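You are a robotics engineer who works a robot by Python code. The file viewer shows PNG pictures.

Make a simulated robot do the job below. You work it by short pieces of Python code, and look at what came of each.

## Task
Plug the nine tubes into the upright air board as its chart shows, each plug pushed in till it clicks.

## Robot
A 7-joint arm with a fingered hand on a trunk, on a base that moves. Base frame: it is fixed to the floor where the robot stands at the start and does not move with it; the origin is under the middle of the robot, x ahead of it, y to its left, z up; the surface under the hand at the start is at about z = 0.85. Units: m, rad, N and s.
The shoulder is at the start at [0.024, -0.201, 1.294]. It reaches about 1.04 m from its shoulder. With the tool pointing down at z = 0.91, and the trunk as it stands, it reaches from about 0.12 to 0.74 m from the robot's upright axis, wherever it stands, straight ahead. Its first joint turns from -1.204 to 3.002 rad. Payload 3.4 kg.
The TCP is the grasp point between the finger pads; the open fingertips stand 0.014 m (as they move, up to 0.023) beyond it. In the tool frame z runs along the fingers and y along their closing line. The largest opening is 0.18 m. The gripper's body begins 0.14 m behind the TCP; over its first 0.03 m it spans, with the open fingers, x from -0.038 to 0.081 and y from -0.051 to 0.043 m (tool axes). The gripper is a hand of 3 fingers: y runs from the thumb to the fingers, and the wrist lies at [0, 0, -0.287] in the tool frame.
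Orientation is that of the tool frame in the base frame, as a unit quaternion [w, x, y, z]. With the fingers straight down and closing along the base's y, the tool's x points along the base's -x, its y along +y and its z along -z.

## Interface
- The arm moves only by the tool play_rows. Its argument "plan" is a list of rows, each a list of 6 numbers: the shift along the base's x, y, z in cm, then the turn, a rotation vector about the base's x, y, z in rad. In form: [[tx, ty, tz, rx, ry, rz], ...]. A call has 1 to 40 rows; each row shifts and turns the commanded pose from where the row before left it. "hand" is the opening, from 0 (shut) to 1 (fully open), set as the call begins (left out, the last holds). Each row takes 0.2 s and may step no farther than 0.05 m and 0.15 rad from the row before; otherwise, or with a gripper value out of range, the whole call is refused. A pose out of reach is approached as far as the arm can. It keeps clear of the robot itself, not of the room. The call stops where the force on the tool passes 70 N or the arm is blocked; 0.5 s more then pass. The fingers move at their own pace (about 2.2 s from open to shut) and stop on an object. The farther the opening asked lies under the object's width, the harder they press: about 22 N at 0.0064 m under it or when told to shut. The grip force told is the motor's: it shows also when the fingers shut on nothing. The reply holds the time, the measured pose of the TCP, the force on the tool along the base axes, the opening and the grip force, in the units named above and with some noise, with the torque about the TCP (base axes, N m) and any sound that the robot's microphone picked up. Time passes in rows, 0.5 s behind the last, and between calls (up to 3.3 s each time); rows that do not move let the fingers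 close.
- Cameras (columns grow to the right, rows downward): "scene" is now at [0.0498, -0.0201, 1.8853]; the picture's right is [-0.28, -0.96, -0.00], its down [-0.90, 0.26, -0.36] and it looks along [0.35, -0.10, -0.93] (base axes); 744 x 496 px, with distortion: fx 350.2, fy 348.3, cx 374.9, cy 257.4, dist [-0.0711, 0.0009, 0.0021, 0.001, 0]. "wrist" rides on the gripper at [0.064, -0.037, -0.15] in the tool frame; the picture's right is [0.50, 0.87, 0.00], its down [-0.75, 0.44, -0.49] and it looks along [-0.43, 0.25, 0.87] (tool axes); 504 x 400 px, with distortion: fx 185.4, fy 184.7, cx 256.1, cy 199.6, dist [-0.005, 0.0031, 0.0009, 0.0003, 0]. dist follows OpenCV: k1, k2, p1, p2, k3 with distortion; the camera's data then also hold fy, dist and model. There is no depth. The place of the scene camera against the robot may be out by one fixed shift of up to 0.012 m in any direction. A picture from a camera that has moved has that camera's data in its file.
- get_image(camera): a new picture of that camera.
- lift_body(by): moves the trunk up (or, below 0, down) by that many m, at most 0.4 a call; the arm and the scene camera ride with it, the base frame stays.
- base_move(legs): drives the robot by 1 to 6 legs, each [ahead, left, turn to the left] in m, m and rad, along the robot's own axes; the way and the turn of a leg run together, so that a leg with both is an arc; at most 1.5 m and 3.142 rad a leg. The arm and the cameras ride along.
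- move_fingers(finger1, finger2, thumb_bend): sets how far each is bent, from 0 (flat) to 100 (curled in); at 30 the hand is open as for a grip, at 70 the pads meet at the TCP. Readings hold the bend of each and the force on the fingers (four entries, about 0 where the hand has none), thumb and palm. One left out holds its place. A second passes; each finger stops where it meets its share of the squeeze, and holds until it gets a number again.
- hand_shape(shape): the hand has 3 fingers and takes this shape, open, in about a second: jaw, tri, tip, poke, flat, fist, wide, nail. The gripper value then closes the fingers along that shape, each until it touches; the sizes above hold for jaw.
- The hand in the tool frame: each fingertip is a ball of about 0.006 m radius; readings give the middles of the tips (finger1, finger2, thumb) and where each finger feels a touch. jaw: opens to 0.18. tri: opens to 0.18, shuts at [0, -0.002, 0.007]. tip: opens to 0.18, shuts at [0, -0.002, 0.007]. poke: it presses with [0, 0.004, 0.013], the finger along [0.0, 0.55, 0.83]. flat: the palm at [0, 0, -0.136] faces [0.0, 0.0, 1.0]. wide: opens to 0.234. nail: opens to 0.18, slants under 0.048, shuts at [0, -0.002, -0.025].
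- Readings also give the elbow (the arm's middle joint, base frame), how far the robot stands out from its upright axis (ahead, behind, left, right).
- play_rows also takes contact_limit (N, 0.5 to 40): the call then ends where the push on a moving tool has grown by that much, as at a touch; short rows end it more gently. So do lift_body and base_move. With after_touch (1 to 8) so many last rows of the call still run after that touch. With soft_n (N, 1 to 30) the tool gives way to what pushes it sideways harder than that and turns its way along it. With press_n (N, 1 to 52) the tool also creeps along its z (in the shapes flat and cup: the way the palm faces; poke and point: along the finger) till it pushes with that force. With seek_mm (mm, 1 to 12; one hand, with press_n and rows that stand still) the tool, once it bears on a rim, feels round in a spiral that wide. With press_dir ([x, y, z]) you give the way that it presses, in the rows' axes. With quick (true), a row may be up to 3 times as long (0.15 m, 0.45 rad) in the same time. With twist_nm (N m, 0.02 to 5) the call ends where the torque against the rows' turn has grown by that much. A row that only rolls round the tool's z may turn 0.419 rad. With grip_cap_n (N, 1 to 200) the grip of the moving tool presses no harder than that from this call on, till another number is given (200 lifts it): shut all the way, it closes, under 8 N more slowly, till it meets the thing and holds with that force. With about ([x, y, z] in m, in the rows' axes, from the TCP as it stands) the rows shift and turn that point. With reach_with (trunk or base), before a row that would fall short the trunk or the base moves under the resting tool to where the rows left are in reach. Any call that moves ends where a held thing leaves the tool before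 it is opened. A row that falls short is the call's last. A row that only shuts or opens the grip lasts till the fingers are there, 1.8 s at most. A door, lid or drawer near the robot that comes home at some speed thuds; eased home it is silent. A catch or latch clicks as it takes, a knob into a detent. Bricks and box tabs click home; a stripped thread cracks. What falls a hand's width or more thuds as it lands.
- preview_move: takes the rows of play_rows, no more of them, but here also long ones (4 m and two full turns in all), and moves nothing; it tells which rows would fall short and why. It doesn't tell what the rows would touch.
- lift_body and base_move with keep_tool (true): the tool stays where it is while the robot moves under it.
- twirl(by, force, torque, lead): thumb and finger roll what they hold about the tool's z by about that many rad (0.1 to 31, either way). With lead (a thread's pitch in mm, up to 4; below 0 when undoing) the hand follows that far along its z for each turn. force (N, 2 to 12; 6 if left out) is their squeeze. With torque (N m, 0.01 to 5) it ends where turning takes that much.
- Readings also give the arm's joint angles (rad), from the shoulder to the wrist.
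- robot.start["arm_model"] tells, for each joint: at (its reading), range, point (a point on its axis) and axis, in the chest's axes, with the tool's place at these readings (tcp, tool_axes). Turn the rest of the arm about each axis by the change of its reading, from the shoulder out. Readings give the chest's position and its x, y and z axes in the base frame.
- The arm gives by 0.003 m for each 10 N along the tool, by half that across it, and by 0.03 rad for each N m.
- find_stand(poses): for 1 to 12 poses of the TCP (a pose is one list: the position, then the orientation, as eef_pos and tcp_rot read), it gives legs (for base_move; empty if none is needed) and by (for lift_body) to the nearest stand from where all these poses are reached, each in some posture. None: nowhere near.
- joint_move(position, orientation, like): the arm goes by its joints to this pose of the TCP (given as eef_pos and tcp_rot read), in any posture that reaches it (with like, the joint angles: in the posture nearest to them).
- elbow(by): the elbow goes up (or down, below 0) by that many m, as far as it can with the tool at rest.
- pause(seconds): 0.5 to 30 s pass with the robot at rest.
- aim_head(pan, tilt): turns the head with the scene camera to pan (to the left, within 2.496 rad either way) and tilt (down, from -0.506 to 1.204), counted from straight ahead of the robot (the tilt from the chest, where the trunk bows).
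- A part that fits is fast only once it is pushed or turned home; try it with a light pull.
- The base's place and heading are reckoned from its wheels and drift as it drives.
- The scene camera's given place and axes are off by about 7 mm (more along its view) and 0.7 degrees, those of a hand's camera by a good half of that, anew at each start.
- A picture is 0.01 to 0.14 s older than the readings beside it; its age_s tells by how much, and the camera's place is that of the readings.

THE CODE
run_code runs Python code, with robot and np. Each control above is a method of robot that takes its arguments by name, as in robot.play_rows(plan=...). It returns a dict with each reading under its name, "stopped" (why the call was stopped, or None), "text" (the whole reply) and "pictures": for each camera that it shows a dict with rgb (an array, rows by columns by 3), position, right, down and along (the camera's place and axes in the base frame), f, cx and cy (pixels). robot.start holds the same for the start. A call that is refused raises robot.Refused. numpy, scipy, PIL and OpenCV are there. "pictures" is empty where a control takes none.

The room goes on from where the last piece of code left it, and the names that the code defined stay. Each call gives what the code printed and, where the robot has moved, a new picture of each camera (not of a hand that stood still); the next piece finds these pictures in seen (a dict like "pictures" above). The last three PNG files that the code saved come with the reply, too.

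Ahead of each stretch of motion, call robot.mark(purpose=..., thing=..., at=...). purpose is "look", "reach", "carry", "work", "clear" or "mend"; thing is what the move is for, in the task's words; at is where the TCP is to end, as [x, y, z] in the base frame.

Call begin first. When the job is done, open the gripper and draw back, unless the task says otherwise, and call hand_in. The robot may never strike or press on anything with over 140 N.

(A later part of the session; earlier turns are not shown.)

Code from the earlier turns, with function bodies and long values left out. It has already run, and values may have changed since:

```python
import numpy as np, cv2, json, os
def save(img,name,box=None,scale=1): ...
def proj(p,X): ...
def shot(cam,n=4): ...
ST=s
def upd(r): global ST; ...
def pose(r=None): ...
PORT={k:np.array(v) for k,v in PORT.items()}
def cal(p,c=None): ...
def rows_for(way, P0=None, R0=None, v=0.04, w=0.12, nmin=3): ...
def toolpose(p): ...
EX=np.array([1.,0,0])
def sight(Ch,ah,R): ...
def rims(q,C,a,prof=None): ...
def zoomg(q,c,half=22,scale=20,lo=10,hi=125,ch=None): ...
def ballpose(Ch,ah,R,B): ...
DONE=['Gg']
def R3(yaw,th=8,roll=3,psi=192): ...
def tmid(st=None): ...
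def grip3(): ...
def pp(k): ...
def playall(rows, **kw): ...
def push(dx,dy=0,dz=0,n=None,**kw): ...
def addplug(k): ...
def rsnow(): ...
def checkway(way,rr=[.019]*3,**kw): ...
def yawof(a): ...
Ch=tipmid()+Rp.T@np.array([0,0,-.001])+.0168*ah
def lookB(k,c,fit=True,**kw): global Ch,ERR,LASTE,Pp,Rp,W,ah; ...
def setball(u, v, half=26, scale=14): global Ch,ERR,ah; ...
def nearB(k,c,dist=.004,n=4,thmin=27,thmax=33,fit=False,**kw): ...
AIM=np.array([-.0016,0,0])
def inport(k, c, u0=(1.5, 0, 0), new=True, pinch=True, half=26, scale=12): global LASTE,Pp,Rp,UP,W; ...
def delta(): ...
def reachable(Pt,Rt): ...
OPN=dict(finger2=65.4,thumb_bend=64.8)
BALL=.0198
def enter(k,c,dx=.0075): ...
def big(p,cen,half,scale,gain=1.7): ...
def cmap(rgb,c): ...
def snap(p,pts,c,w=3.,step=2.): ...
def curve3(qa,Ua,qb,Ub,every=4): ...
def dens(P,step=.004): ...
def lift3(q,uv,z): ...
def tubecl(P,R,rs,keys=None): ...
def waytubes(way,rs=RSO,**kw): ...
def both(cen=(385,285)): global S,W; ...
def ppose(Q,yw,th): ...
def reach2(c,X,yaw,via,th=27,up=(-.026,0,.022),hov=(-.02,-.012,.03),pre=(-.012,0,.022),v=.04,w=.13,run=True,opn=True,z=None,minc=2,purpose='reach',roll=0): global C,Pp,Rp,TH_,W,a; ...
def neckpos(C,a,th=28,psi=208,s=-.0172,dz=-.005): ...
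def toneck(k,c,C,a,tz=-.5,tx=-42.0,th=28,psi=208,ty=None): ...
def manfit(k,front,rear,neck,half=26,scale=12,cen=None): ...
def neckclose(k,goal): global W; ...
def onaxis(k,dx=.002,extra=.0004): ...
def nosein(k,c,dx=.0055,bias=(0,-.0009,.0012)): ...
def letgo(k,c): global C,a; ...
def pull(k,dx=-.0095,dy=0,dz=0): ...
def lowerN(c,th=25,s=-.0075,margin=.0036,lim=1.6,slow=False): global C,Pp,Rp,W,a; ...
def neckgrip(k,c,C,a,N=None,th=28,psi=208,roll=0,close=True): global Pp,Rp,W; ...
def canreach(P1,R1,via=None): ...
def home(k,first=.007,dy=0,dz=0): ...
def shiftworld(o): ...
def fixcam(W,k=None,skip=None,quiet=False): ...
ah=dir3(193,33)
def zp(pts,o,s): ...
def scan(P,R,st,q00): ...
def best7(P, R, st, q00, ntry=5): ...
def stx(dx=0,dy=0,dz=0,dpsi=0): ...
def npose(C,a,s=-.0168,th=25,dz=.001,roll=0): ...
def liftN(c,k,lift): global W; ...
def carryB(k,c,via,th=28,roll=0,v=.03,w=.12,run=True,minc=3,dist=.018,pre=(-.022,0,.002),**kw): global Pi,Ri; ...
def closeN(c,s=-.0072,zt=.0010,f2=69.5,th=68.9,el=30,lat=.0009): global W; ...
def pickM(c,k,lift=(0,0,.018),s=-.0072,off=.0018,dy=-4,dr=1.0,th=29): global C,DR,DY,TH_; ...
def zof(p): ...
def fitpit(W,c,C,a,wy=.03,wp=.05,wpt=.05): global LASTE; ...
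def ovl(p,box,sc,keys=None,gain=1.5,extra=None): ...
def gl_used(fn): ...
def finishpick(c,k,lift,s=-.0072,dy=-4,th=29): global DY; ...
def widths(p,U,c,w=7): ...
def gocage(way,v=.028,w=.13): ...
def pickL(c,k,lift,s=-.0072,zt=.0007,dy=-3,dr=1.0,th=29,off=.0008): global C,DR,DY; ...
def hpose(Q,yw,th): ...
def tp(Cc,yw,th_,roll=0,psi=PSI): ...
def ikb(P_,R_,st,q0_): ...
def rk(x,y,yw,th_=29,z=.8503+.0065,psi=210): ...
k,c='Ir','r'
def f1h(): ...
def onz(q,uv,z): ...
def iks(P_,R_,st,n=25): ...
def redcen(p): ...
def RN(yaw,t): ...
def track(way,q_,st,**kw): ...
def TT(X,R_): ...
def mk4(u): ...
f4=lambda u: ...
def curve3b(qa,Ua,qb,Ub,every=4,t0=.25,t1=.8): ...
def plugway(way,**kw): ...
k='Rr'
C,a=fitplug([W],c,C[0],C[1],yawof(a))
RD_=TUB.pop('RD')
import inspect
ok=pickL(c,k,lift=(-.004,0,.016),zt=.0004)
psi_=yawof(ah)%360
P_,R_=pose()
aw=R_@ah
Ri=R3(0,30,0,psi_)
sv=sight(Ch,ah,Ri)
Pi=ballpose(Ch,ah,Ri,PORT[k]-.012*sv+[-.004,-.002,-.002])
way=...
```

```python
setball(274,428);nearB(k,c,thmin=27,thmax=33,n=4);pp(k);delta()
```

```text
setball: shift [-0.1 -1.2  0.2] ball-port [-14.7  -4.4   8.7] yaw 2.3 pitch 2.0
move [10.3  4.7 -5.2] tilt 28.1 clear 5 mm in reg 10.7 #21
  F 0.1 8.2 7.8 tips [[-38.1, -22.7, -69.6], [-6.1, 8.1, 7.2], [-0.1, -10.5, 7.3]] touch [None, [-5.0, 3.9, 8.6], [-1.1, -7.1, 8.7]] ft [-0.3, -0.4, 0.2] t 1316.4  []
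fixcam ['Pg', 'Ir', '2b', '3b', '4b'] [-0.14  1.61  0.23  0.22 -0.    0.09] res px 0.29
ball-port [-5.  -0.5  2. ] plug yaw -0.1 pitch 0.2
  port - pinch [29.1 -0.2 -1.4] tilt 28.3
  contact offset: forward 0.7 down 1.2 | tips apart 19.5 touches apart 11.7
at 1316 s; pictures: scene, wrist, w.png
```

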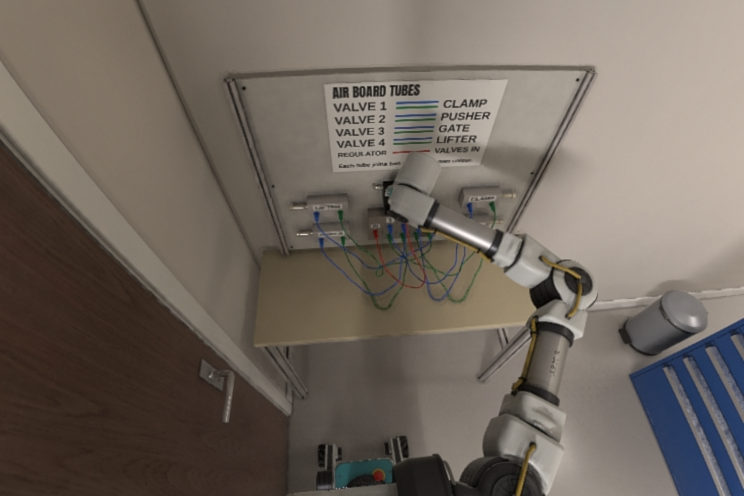

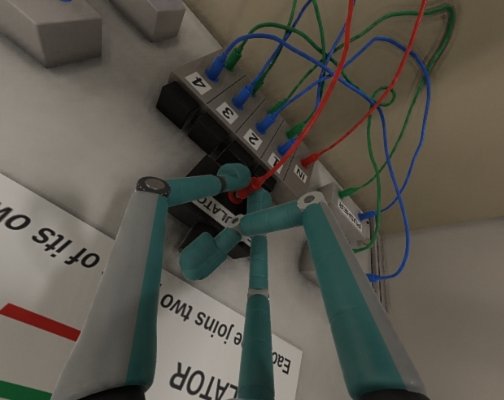

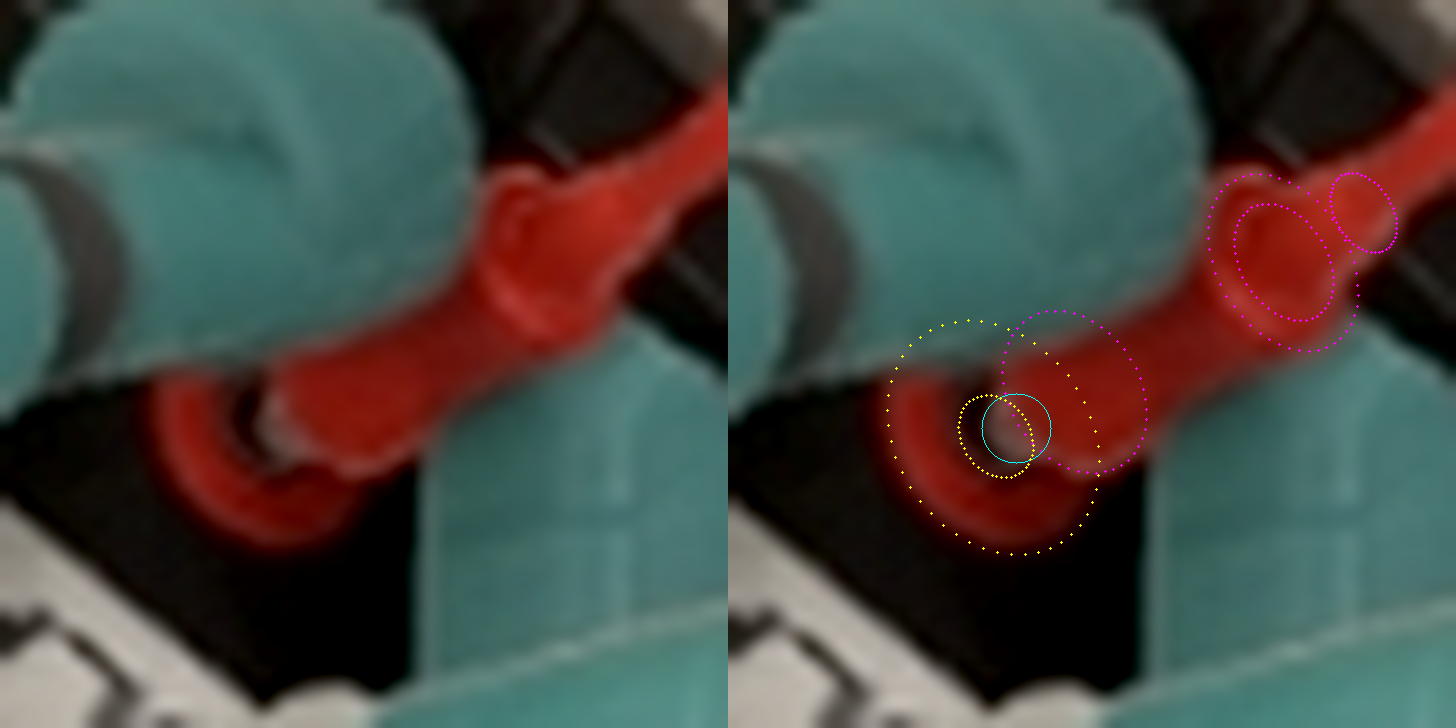

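```python
v=nosein(k,c,dx=.0055,bias=(0,-.0003,.0009))
```

```text
nose in [ 3.4  0.5 -2. ]
  F 0.0 8.2 9.0 tips [[-38.1, -22.7, -69.6], [-4.5, 8.2, 6.9], [-0.1, -10.5, 7.3]] touch [None, [-4.2, 3.7, 6.6], [0.1, -8.2, 7.9]] ft [-4.31, -0.76, -0.01] t 1318.1  []
  contact offset: forward 0.1 down 0.1 | tips apart 19.2 touches apart 12.7
in port: dep -0.9 yaw 0.5 pitch -3.2 n 19 tips rel [[-3.5, 11.1, 0.4], [-3.1, -8.1, 0.7]] pinch [-3.2, 0.4, 0.4]
  port - pinch [23.5 -0.2 -1.7] tilt 28.3
at 1318 s; pictures: scene, wrist, w.png
```

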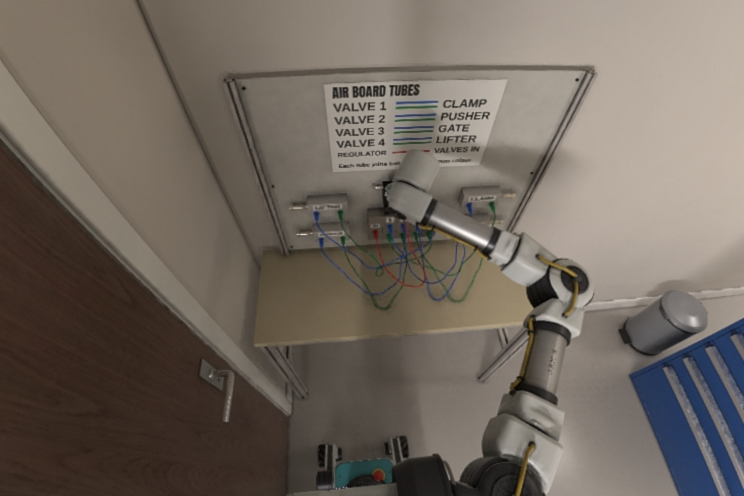

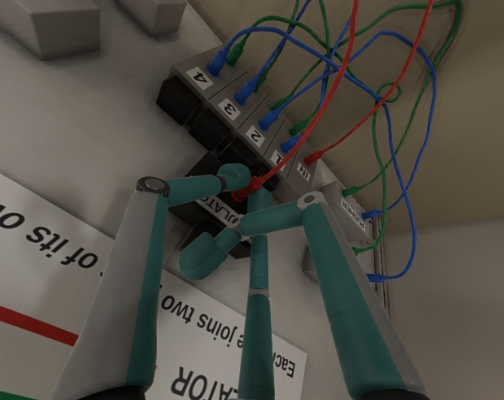

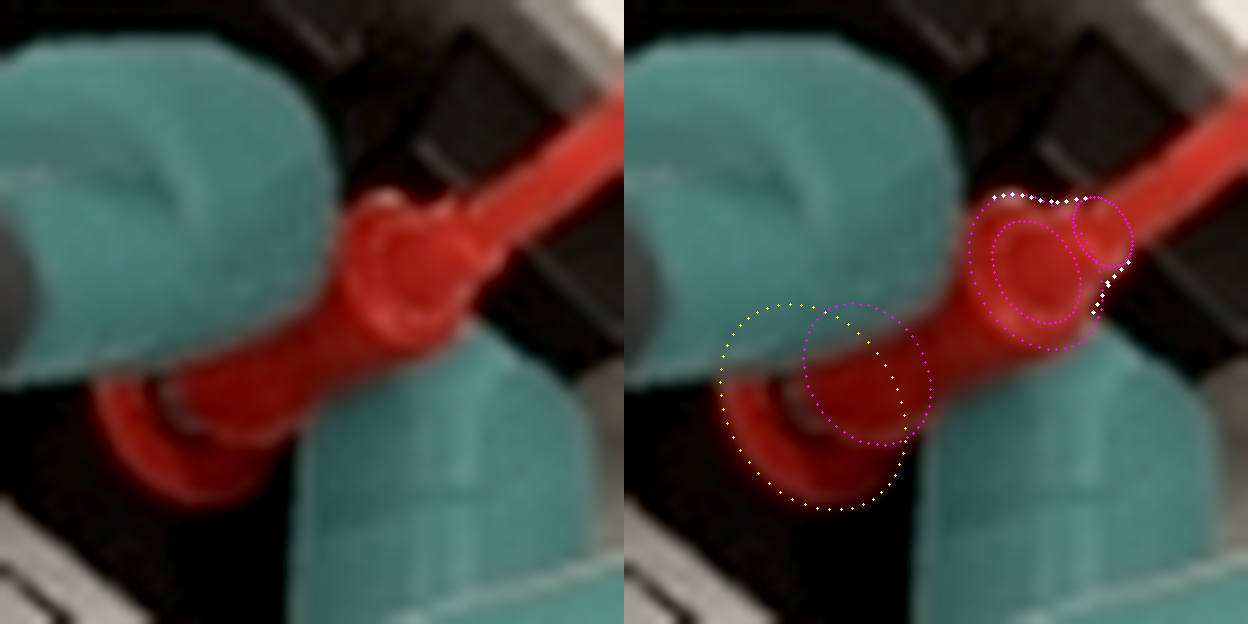

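```python
print(BALL,AIM)
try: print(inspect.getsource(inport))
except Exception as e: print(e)
W=fixcam(shot('wrist',10),k);Pp,Rp=toolpose(W);q=cal(W)
im,f=zoomg(q,proj(q,PORT[k]+[-.004,0,0]),15,24,0,90);im2=im.copy()
for rg in rims(q,PORT[k],EX,[(0,3.3),(0,9.4)]):
    for pt in f(rg): cv2.circle(im2,(int(round(pt[0])),int(round(pt[1]))),1,(255,255,0),-1)
for dep,col in ((-.0009,(0,255,255)),(.0015,(0,255,0))):
    B=PORT[k]+[dep,0,0];b=f(proj(q,B));cv2.circle(im2,(int(b[0]),int(b[1])),int(24*2.6*q['f']/np.linalg.norm(B-q['position'])/1e3),col,1)
    for rg in rims(q,B-BALL*EX,EX,[(12.,6.2)]):
        for pt in f(rg): cv2.circle(im2,(int(round(pt[0])),int(round(pt[1]))),1,col,-1)
save(np.hstack([im,im2]),'w.png')
```

```text
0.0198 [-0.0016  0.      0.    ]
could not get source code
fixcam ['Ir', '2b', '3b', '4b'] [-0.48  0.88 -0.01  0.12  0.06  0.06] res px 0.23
at 1318 s; pictures: w.png
```

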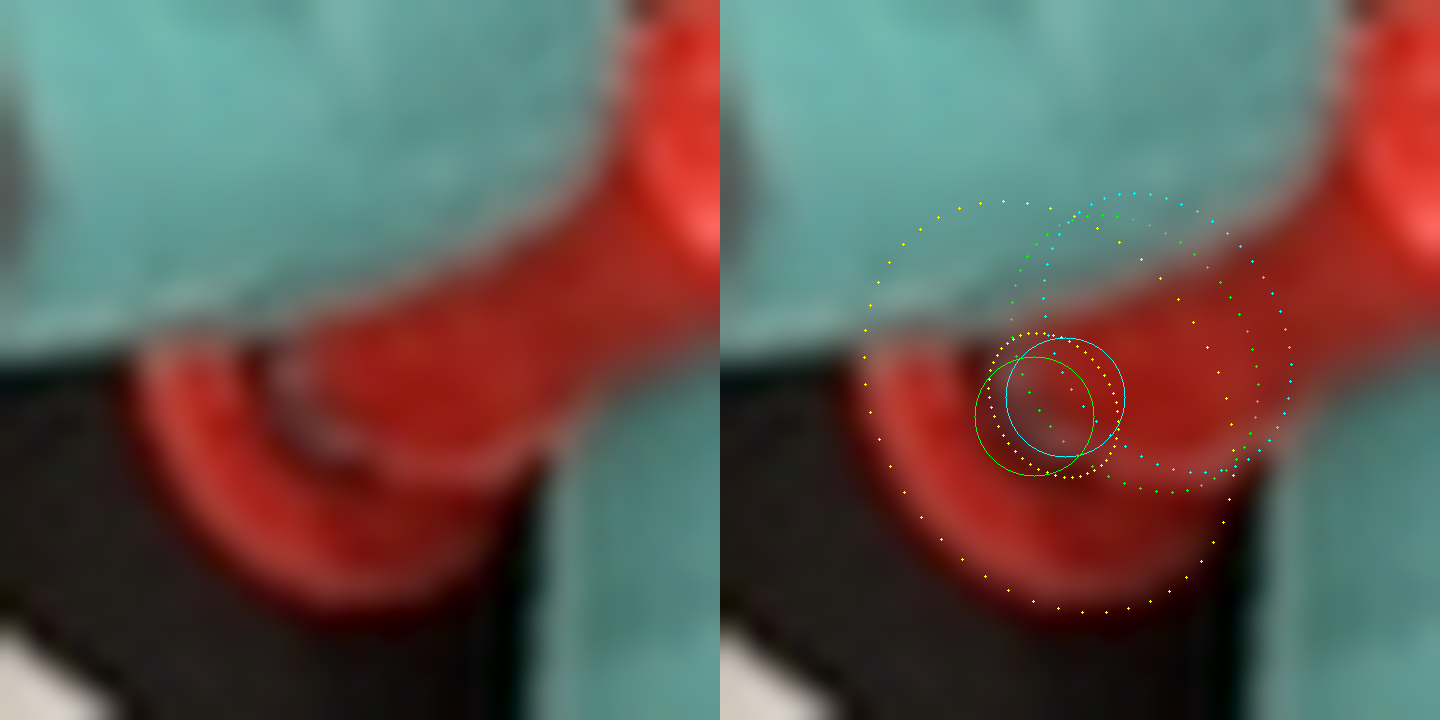

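```python
push(.002,-.0001,-.0015);delta();inport(k,c,(1.2,0,0),wd=.3);v=pp(k)
```

```text
F 0.0 8.2 9.8 tips [[-38.1, -22.7, -69.6], [-3.1, 7.7, 7.1], [-0.1, -10.5, 7.3]] touch [None, [-1.9, 4.2, 8.4], [0.4, -6.8, 8.6]] ft [-5.74, -1.71, 0.29] t 1319.1  []
  contact offset: forward -0.1 down 1.5 | tips apart 18.4 touches apart 11.2
in port: dep 1.9 yaw 0.9 pitch 6.4 n 24 tips rel [[-4.0, 10.0, 1.1], [-2.5, -8.3, 2.0]] pinch [-3.6, 0.7, 0.1]
  port - pinch [21.  -0.3  2.5] tilt 28.3
at 1319 s; pictures: scene, wrist, w.png
```

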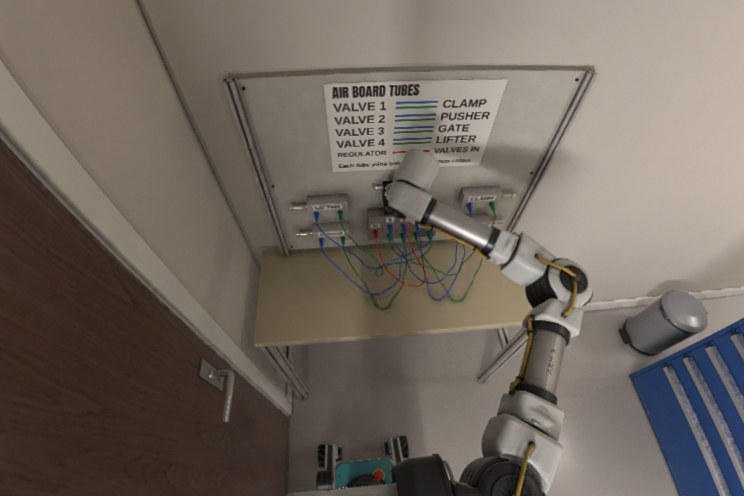

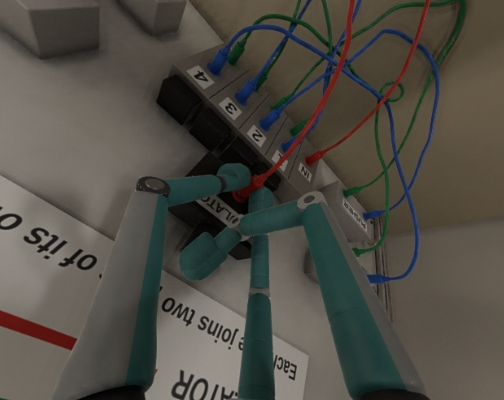

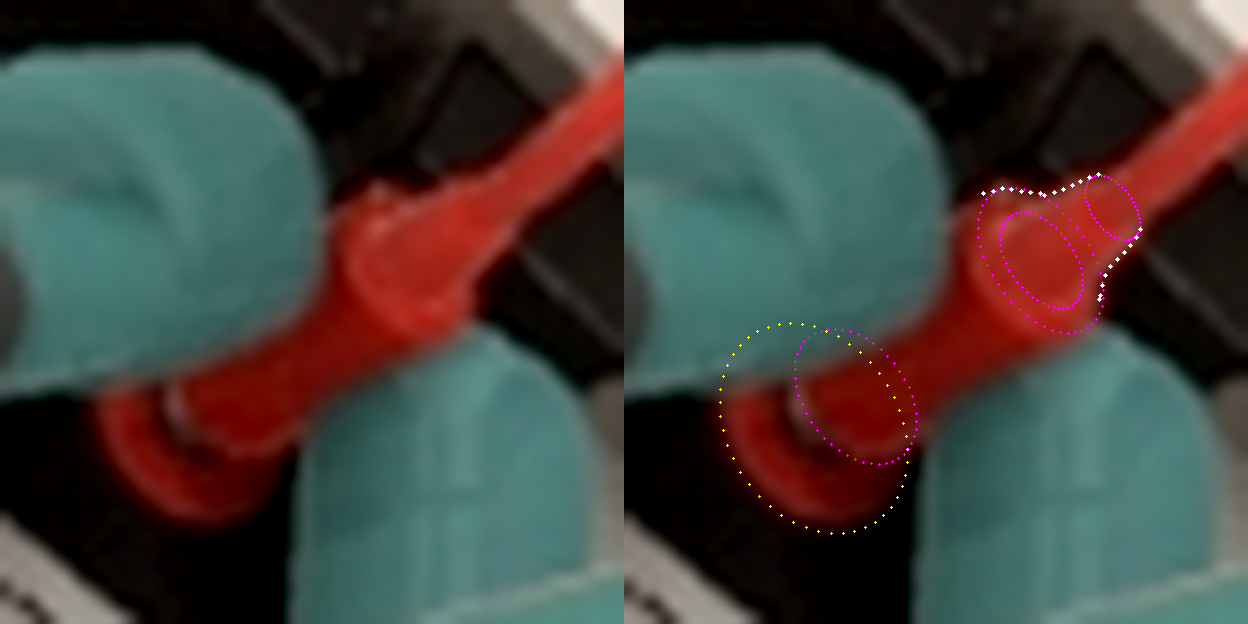

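```python
push(.0005,0,-.0013,n=2);delta();C_,a_=inport(k,c,(2,1,6),wd=.3)[:2];v=pp(k)
letgo(k,c);n0=(C-.0172*a-PORT[k])*1e3;print(n0)
```

```text
F 0.0 8.2 10.4 tips [[-38.1, -22.7, -69.6], [-3.1, 7.7, 7.1], [-0.1, -10.5, 7.3]] touch [None, [-1.7, 4.4, 7.0], [-1.0, -8.2, 8.5]] ft [-6.24, -1.78, 0.53] t 1320.1  []
  contact offset: forward 0.2 down 0.5 | tips apart 18.4 touches apart 12.7
in port: dep 0.7 yaw 2.1 pitch 5.1 n 26 tips rel [[-3.0, 10.3, 0.3], [-1.9, -8.1, 1.3]] pinch [-2.3, 0.5, 0.3]
  port - pinch [21.1  0.3  1.7] tilt 28.3
  F 0.0 0.0 0.0 tips [[-38.1, -22.7, -69.6], [-12.3, 8.7, 7.6], [0.1, -16.3, 7.0]] touch [None, None, None] ft [-1.88, -0.46, 0.06] t 1321.1  []
in port: dep 2.4 yaw -0.0 pitch 8.0 n 48 tips rel [[5.9, 14.0, 3.1], [0.7, -13.4, 2.3]] 
tool-port [-23.5   2.4   3.6] neck [-41.6   0.1  -0.1]
[-33.9379   0.0213  -5.0785]
at 1321 s; pictures: scene, wrist, w.png
```

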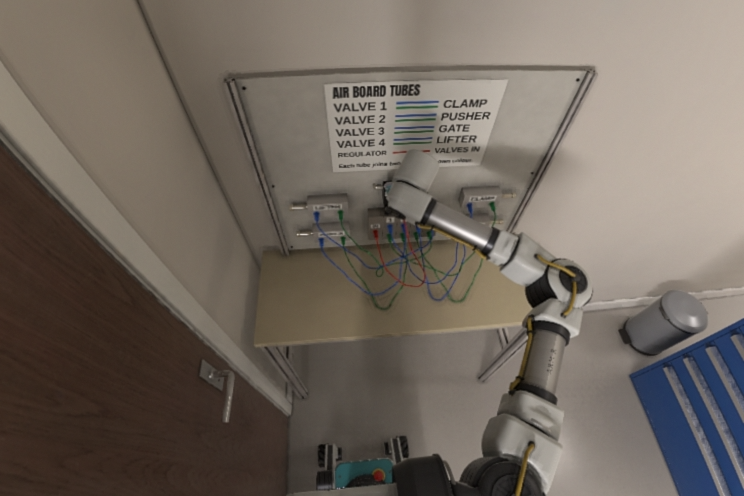

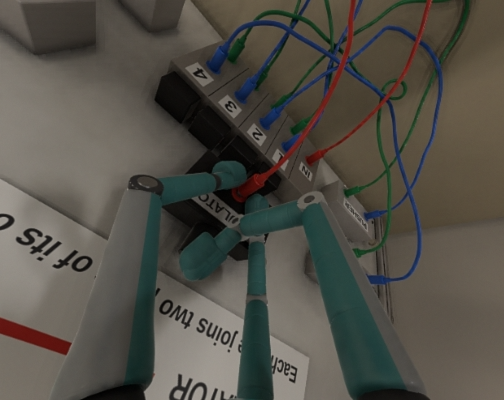

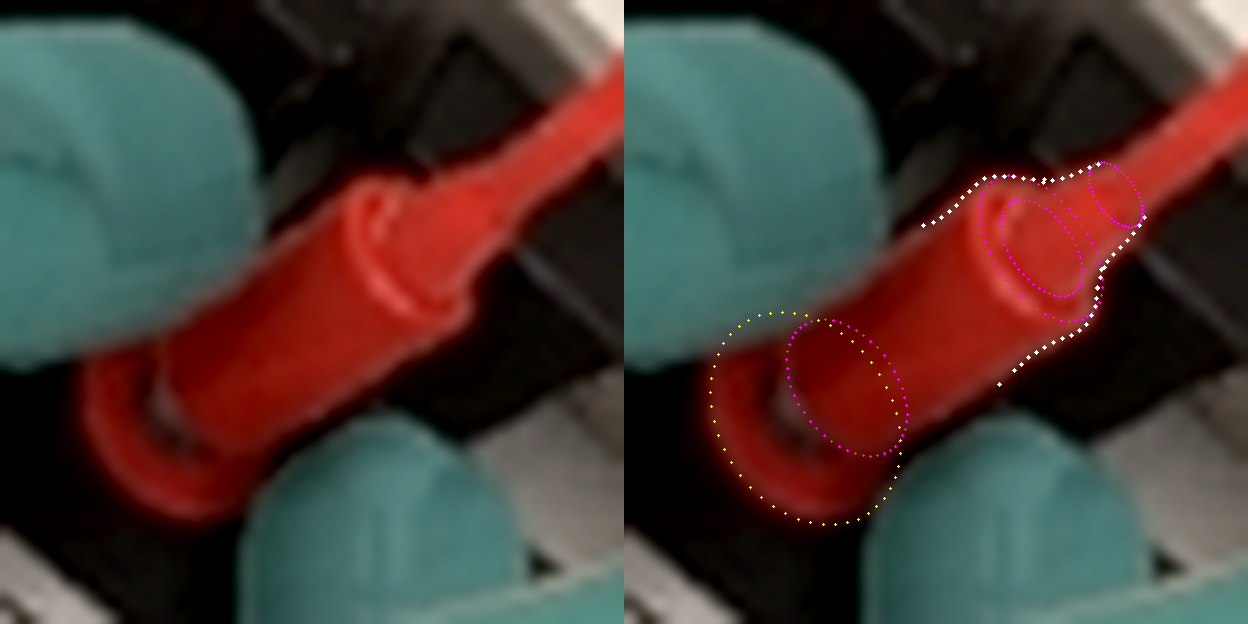

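```python
ok=neckgrip(k,c,C,a,N=(-34.1,n0[1]+.2,float(np.clip(n0[2]-1.2,-6.2,-4.7))));print(ok)
```

```text
neck [-33.9   0.   -5.1] goal [-34.1   0.2  -6.2] move [-18.5  -1.   -4.5] [-5.1  0.4 11.4] reg 23.5 #21
    tips [[-3.2, 13.9, 3.4], [-6.7, -13.8, 3.0]]
    tips [[-11.9, 13.8, 2.1], [-13.1, -14.0, 2.4]]
    tips [[-15.8, 13.8, 0.4], [-15.2, -14.1, 1.2]]
  F 0.0 0.1 0.1 tips [[-38.1, -22.7, -69.6], [-14.0, 7.4, 7.3], [0.1, -16.3, 7.0]] touch [None, None, None] ft [-0.4, 0.3, -0.4] t 1322.4  []
  off [ 1.7 -0.3  0.8]
  shift
  F 0.0 7.3 7.0 tips [[-38.1, -22.7, -69.6], [-7.5, 5.6, 7.4], [0.4, -6.7, 6.6]] touch [None, [-4.9, 1.1, 8.5], [-2.2, -3.6, 7.3]] ft [0.7, 0.02, 0.78] t 1324.2  []
  port - pinch [34.4 -0.5  6.2] tilt 27.9
tool-port [-41.4  -0.1  -1. ]
True
at 1324 s; pictures: scene, wrist, w.png
```

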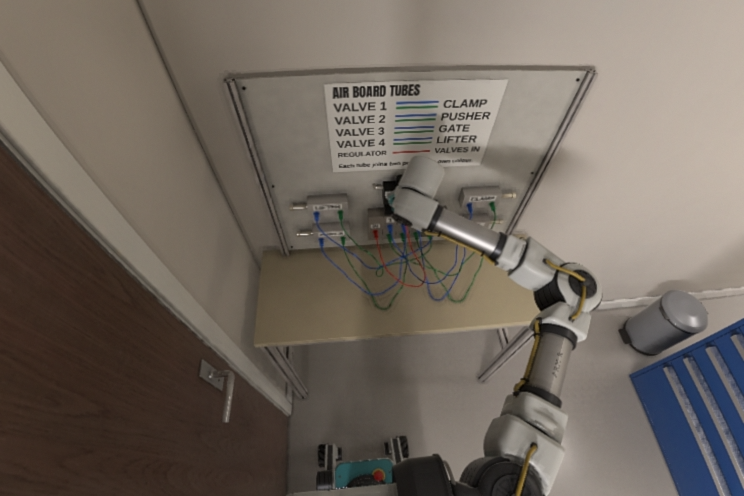

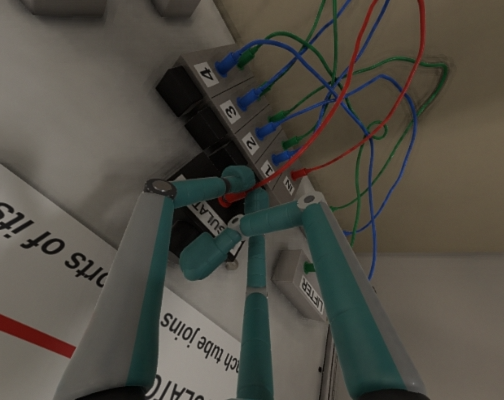

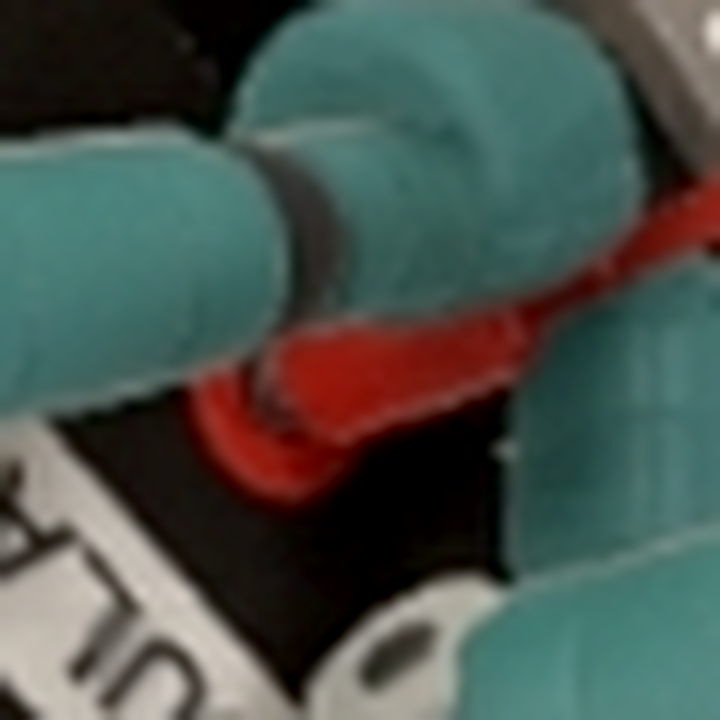

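```python
v=onaxis(k,extra=.0008)
F=ST['finger forces']
if v is not None and abs(v[1])<.0015 and abs(v[2])<.002 and min(F[1],F[4])>4.5:
    h=home(k,.0075,float(v[1]*.8),float(.0007+v[2]*.5));print('snap',h)
```

```text
F 0.0 7.9 7.7 tips [[-38.1, -22.7, -69.6], [-5.8, 5.4, 8.6], [0.5, -5.8, 6.4]] touch [None, [-4.6, 2.3, 7.7], [-1.5, -3.0, 7.1]] ft [-0.96, -0.19, -0.37] t 1325.3  []
  port - pinch [35.2  0.  -1.5] tilt 28.0
tool-port [-41.2  -1.2   6.7]
  F 0.1 8.6 11.9 tips [[-38.1, -22.7, -69.6], [-6.4, 5.7, 6.9], [0.8, -8.2, 9.4]] touch [None, [-6.4, 0.7, 11.0], [-3.9, -7.0, 10.2]] ft [-12.14, -0.45, 0.28] t 1326.9  []
  port - pinch [27.5  0.7 -0.7] tilt 27.6
tool-port [-37.7  -0.4   7.3] False
   ['heard: snap']
  F 0.1 9.9 12.3 tips [[-38.1, -22.7, -69.6], [-6.1, 4.5, 8.2], [0.8, -8.2, 9.4]] touch [None, [-7.1, 1.2, 10.3], [-3.1, -7.2, 10.3]] ft [-13.71, -0.12, -0.83] t 1328.1  ['heard: snap']
  port - pinch [23.9  0.1 -0.8] tilt 27.5
tool-port [-33.9   0.2   7.2] True
snap True
at 1328 s; pictures: scene, wrist, w.png
```

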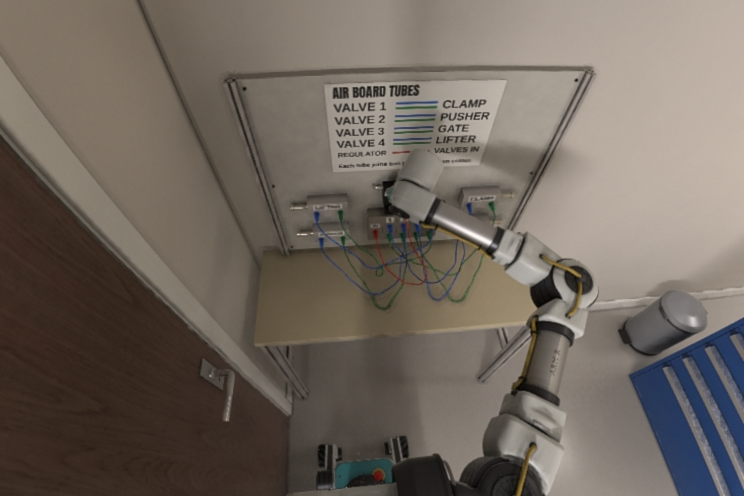

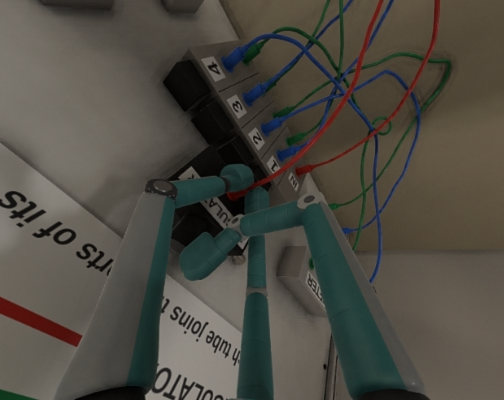

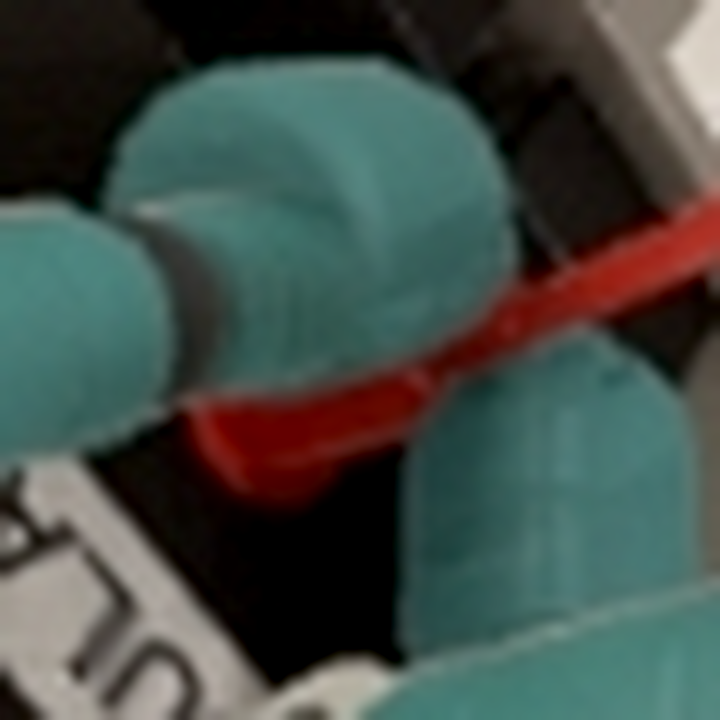

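```python
pull(k,-.0125,.0001,-.001)
```

```text
F 0.0 0.5 0.7 tips [[-38.1, -22.7, -69.6], [-7.0, 6.2, 7.9], [0.1, -6.2, 6.7]] touch [None, [-7.2, 1.6, 10.6], [-3.7, -2.8, 9.9]] ft [2.24, -0.16, -0.41] t 1329.9  []
[-0.2, 0.5, -0.5]
  port - pinch [32.3 -3.   0.6] tilt 27.9
[-41.6   0.9   6.1]
at 1331 s; pictures: scene, wrist, w.png
```

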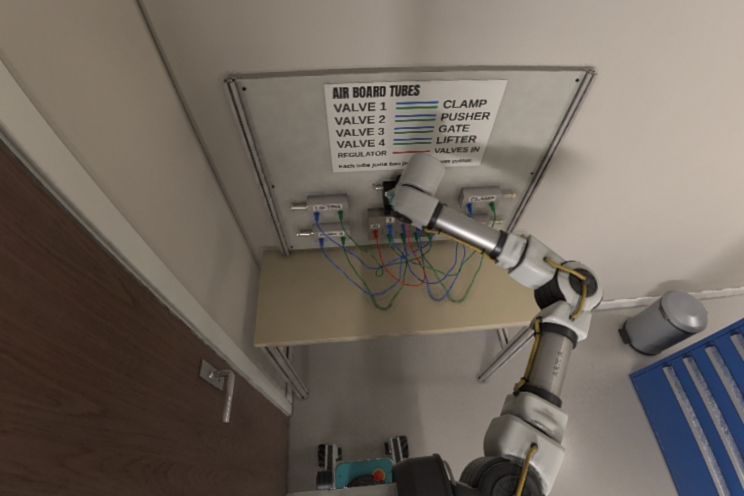

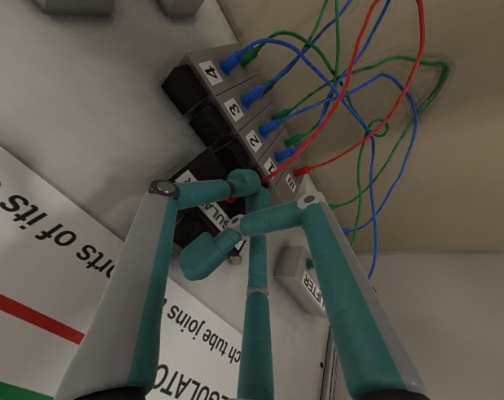

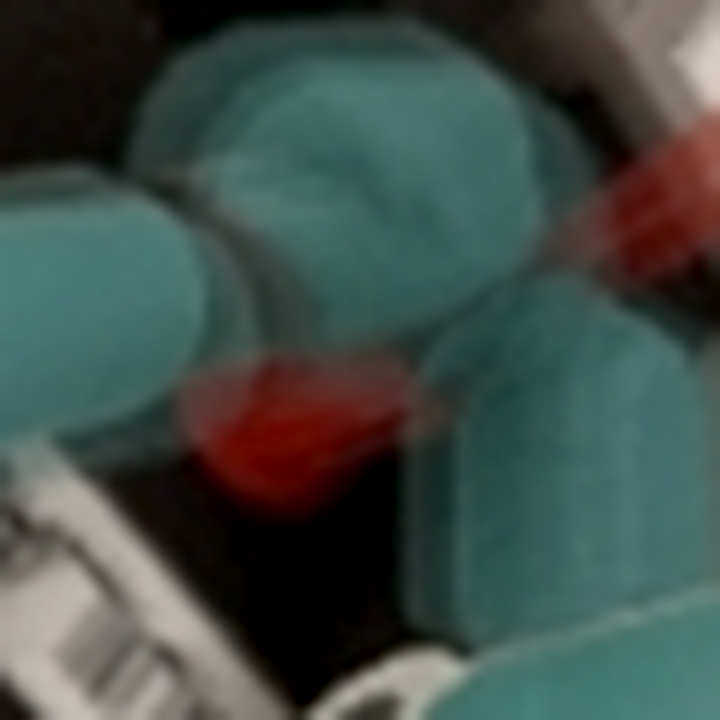

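```python
DONE.append(k);addplug(k)
robot.mark(purpose='clear',thing='red plug in the REGULATOR port',at=[.30,-.25,1.2])
upd(robot.move_fingers(**OPN));grip3()
r_=inport(k,c,(7.5,0,0),pinch=False,wd=.3)
P_,R_=pose();print(P_)
way=[(P_+[-.022,0,.022],R_),((.46,.01,1.225),R3(-5,28,0,208)),((.36,-.11,1.24),R3(-20,24,0,208)),((.29,-.25,1.2),R3(-35,20,0,208))]
checkway(way,rr=rsnow(),v=.036,w=.12);waytubes(way,rs=rsnow(),v=.036,w=.12)
```

```text
F 0.0 0.1 0.0 tips [[-38.1, -22.7, -69.6], [-15.7, 8.7, 7.2], [-0.3, -20.1, 7.0]] touch [None, None, None] ft [-0.17, 0.04, -0.03] t 1332.0  []
in port: dep 7.2 yaw 0.1 pitch 6.6 n 41 tips rel [[-15.7, 15.1, 7.9], [-15.9, -17.5, 7.9]] 
[0.5501 0.0376 1.1502]
  way: 15 rows, least clearance pRr 2.9 #21 at row 0 | every row is in reach
  tubes {}
at 1332 s; pictures: scene, wrist, w.png
```

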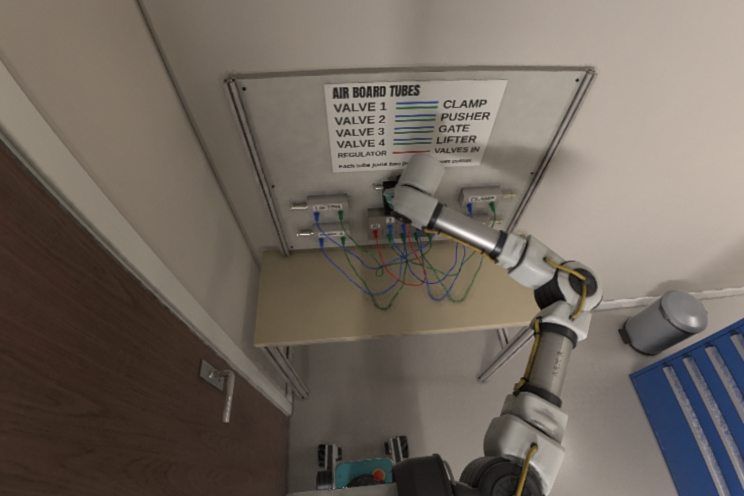

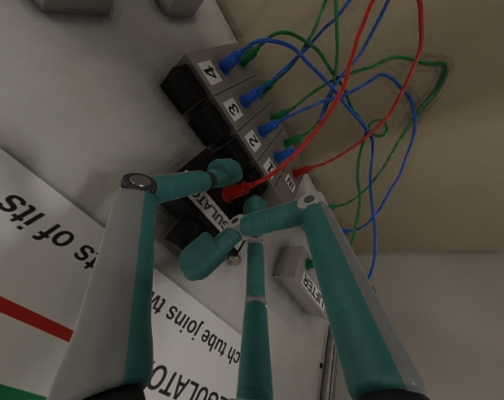

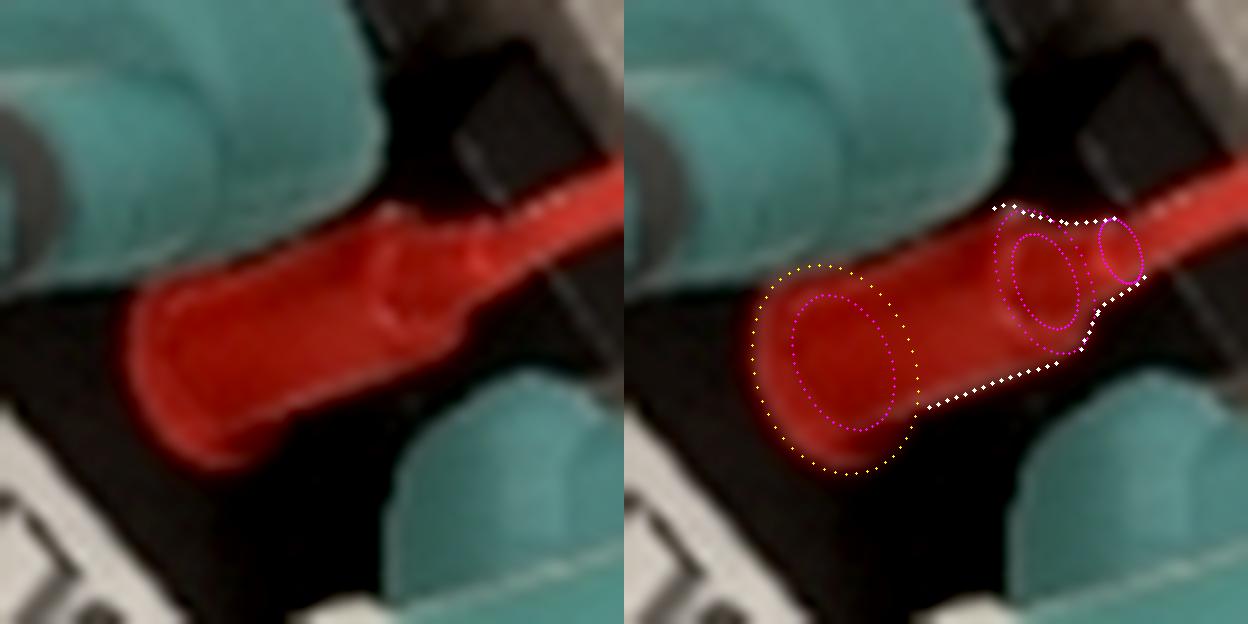

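```python
rows=rows_for(way,v=.036,w=.12)
P2=P_+np.cumsum(np.array(rows)[:,:3],0)/100;i=int(np.argmax(P2[:,0]<.45));print(i,P2[i])
playall(rows[:i+1])
Wmid=shot('wrist',3)
r=upd(robot.play_rows(plan=rows[i+1:],hand=1.0));print(r['text'][:600])
save(cv2.resize(np.clip(Wmid['rgb'],0,255).astype(np.uint8),None,fx=2.5,fy=2.5,interpolation=cv2.INTER_CUBIC),'wmid.png')
ims=np.mean([robot.get_image(camera='scene')['pictures']['scene']['rgb'].astype(float) for _ in range(8)],0)
save(cv2.resize(np.clip(ims[160:350,250:560]*1.25,0,255).astype(np.uint8),None,fx=5,fy=5,interpolation=cv2.INTER_CUBIC),'s.png')
```

```text
4 [0.4484 0.0019 1.2278]
t: 1336.2
eef_pos: [0.2897, -0.2498, 1.199]
tcp_rot: [0.147, 0.061, 0.983, -0.092]
ft_force: [-0.5, -0.2, -0.2]
moment: [-0.01, 0.01, 0.04]
finger_gap: 0.1798
grip_force: 0.0
shape: nail
bend: [30.0, 30.0, 28.0]
finger forces: [0.1, 0.1, 0.0, 0.0, 0.0, 0.0]
fingertips: [[0.0825, 0.0487, 0.0071], [-0.0828, 0.0494, 0.0087], [-0.0001, -0.0961, 0.0078]]
joint angles: [1.778, 1.421, -1.285, 2.227, 1.527, -1.878, -0.703]
elbow: [-0.0713, -0.3692, 1.3218]
joints allow a turn about the tool's z of: [3.665, -2.269]
trunk travel left (down, up): [-0.397, 0.145]
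robot x, y, heading: [-0.1749, 0.2066, -0.
at 1336 s; pictures: scene, wrist, wmid.png, s.png
```

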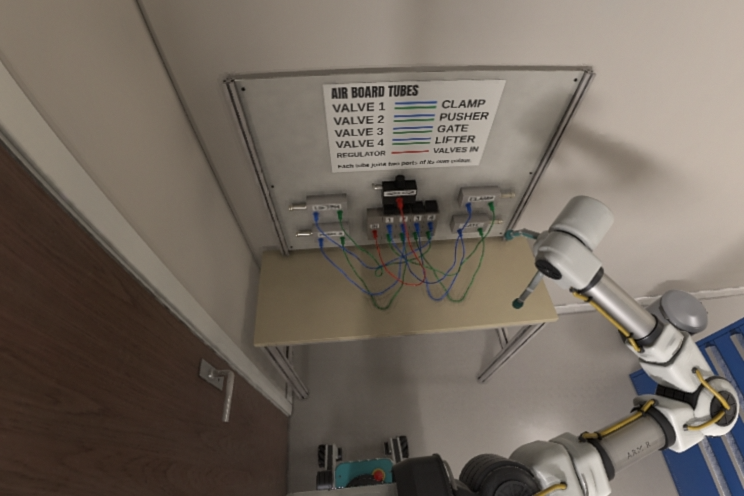

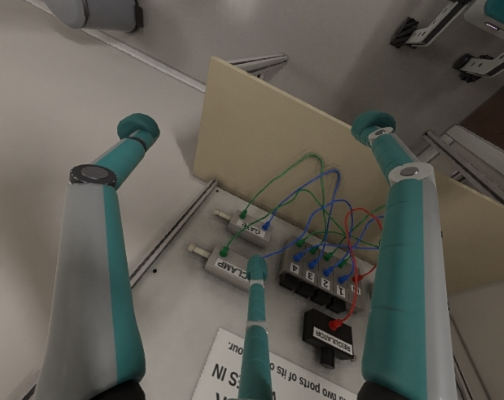

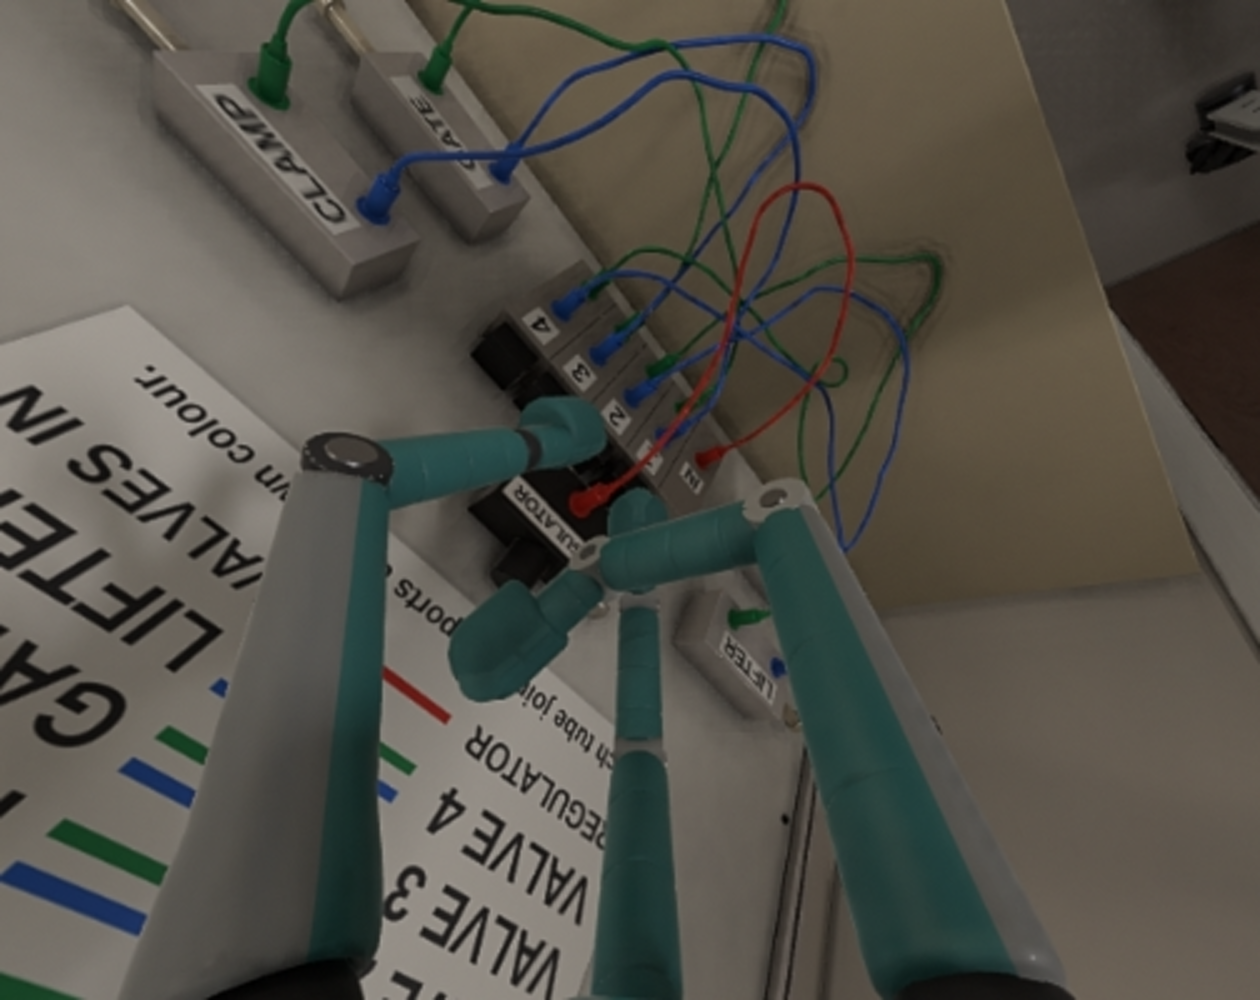

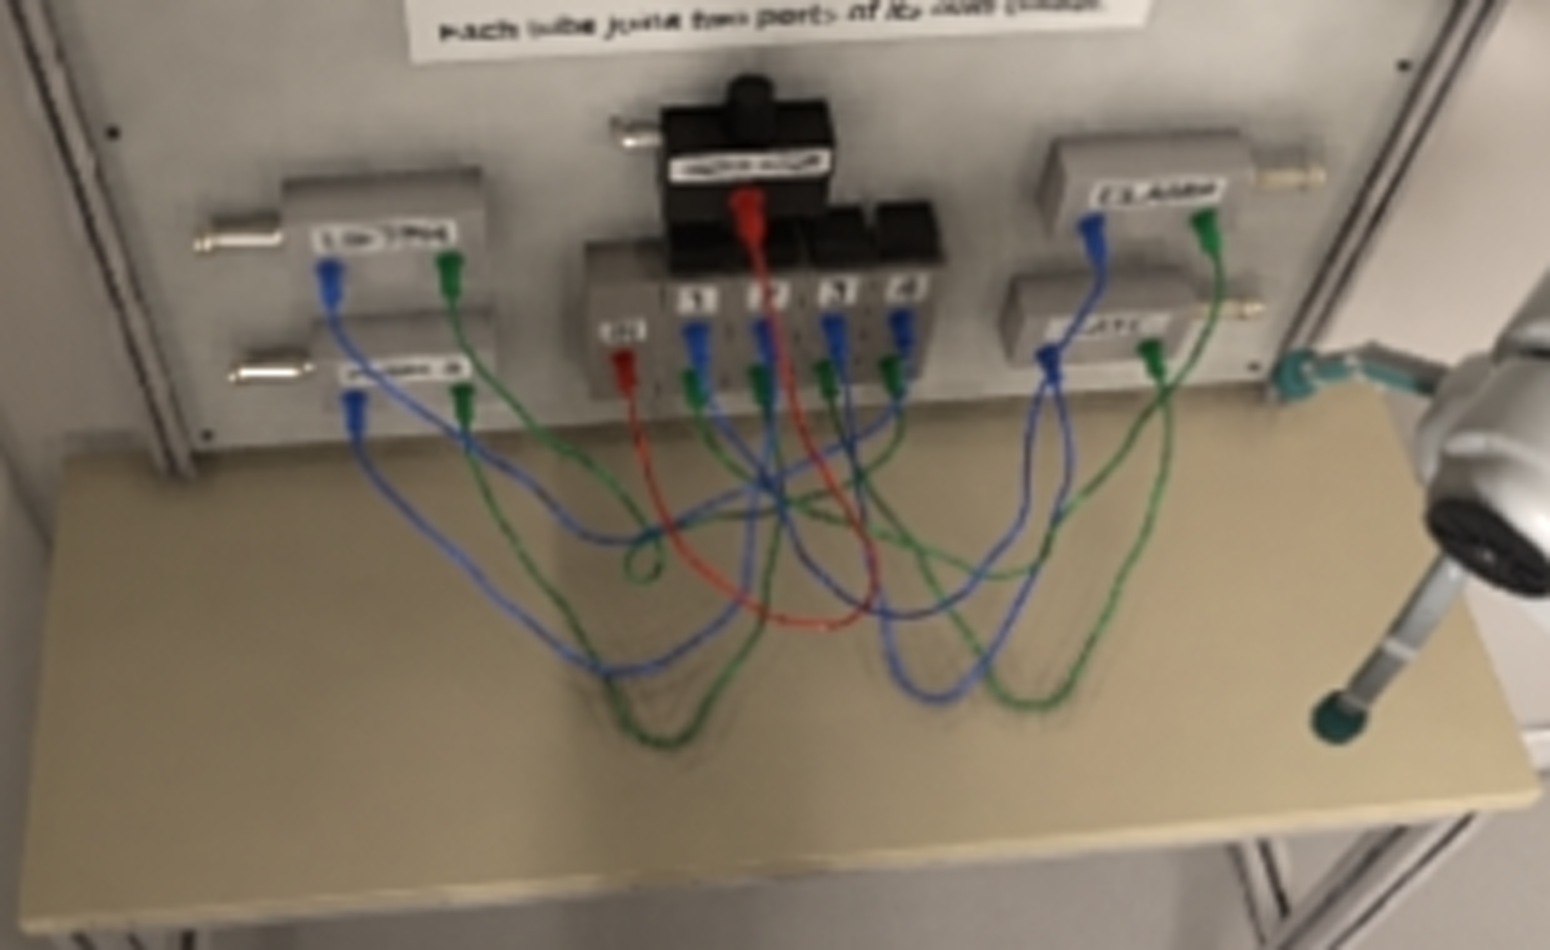

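```python
Wend=shot('wrist',10)
def tiles(Wx,keys,half=14,scale=10):
    try: Wx=fixcam(Wx,'Rr',quiet=True)
    except Exception as e: print('fixcam',e)
    q=cal(Wx);out=[]
    for k_ in keys:
        im,f=zoomg(q,proj(q,PORT[k_]+[-.012,0,0]),half,scale,5,130);im2=im.copy()
        for rg in rims(q,PORT[k_]+[-.0123,0,0],EX,[(-12.,6.2),(-20,2.7)])+rims(q,PORT[k_],EX,[(0,9.4)]):
            for pt in f(rg)[::2]: cv2.circle(im2,(int(round(pt[0])),int(round(pt[1]))),1,(255,255,0),-1)
        cv2.putText(im,k_,(5,20),0,.7,(255,255,255),2);out.append(np.vstack([im,im2]))
    return np.hstack(out)
save(tiles(Wmid,['Cb','Cg','Gb','Gg','Rr','Ir']),'t1.png')
qq=cal(Wend);im,f=zoomg(qq,proj(qq,(PORT['2b']+PORT['3g'])/2+[-.012,0,.02]),62,8,5,130);save(im,'t2.png')
qq=cal(Wmid);im,f=zoomg(qq,proj(qq,(PORT['2b']+PORT['2g'])/2+[-.012,0,0]),48,10,5,130);save(im,'t3.png')
```

```text
at 1336 s; pictures: t1.png, t2.png, t3.png
```

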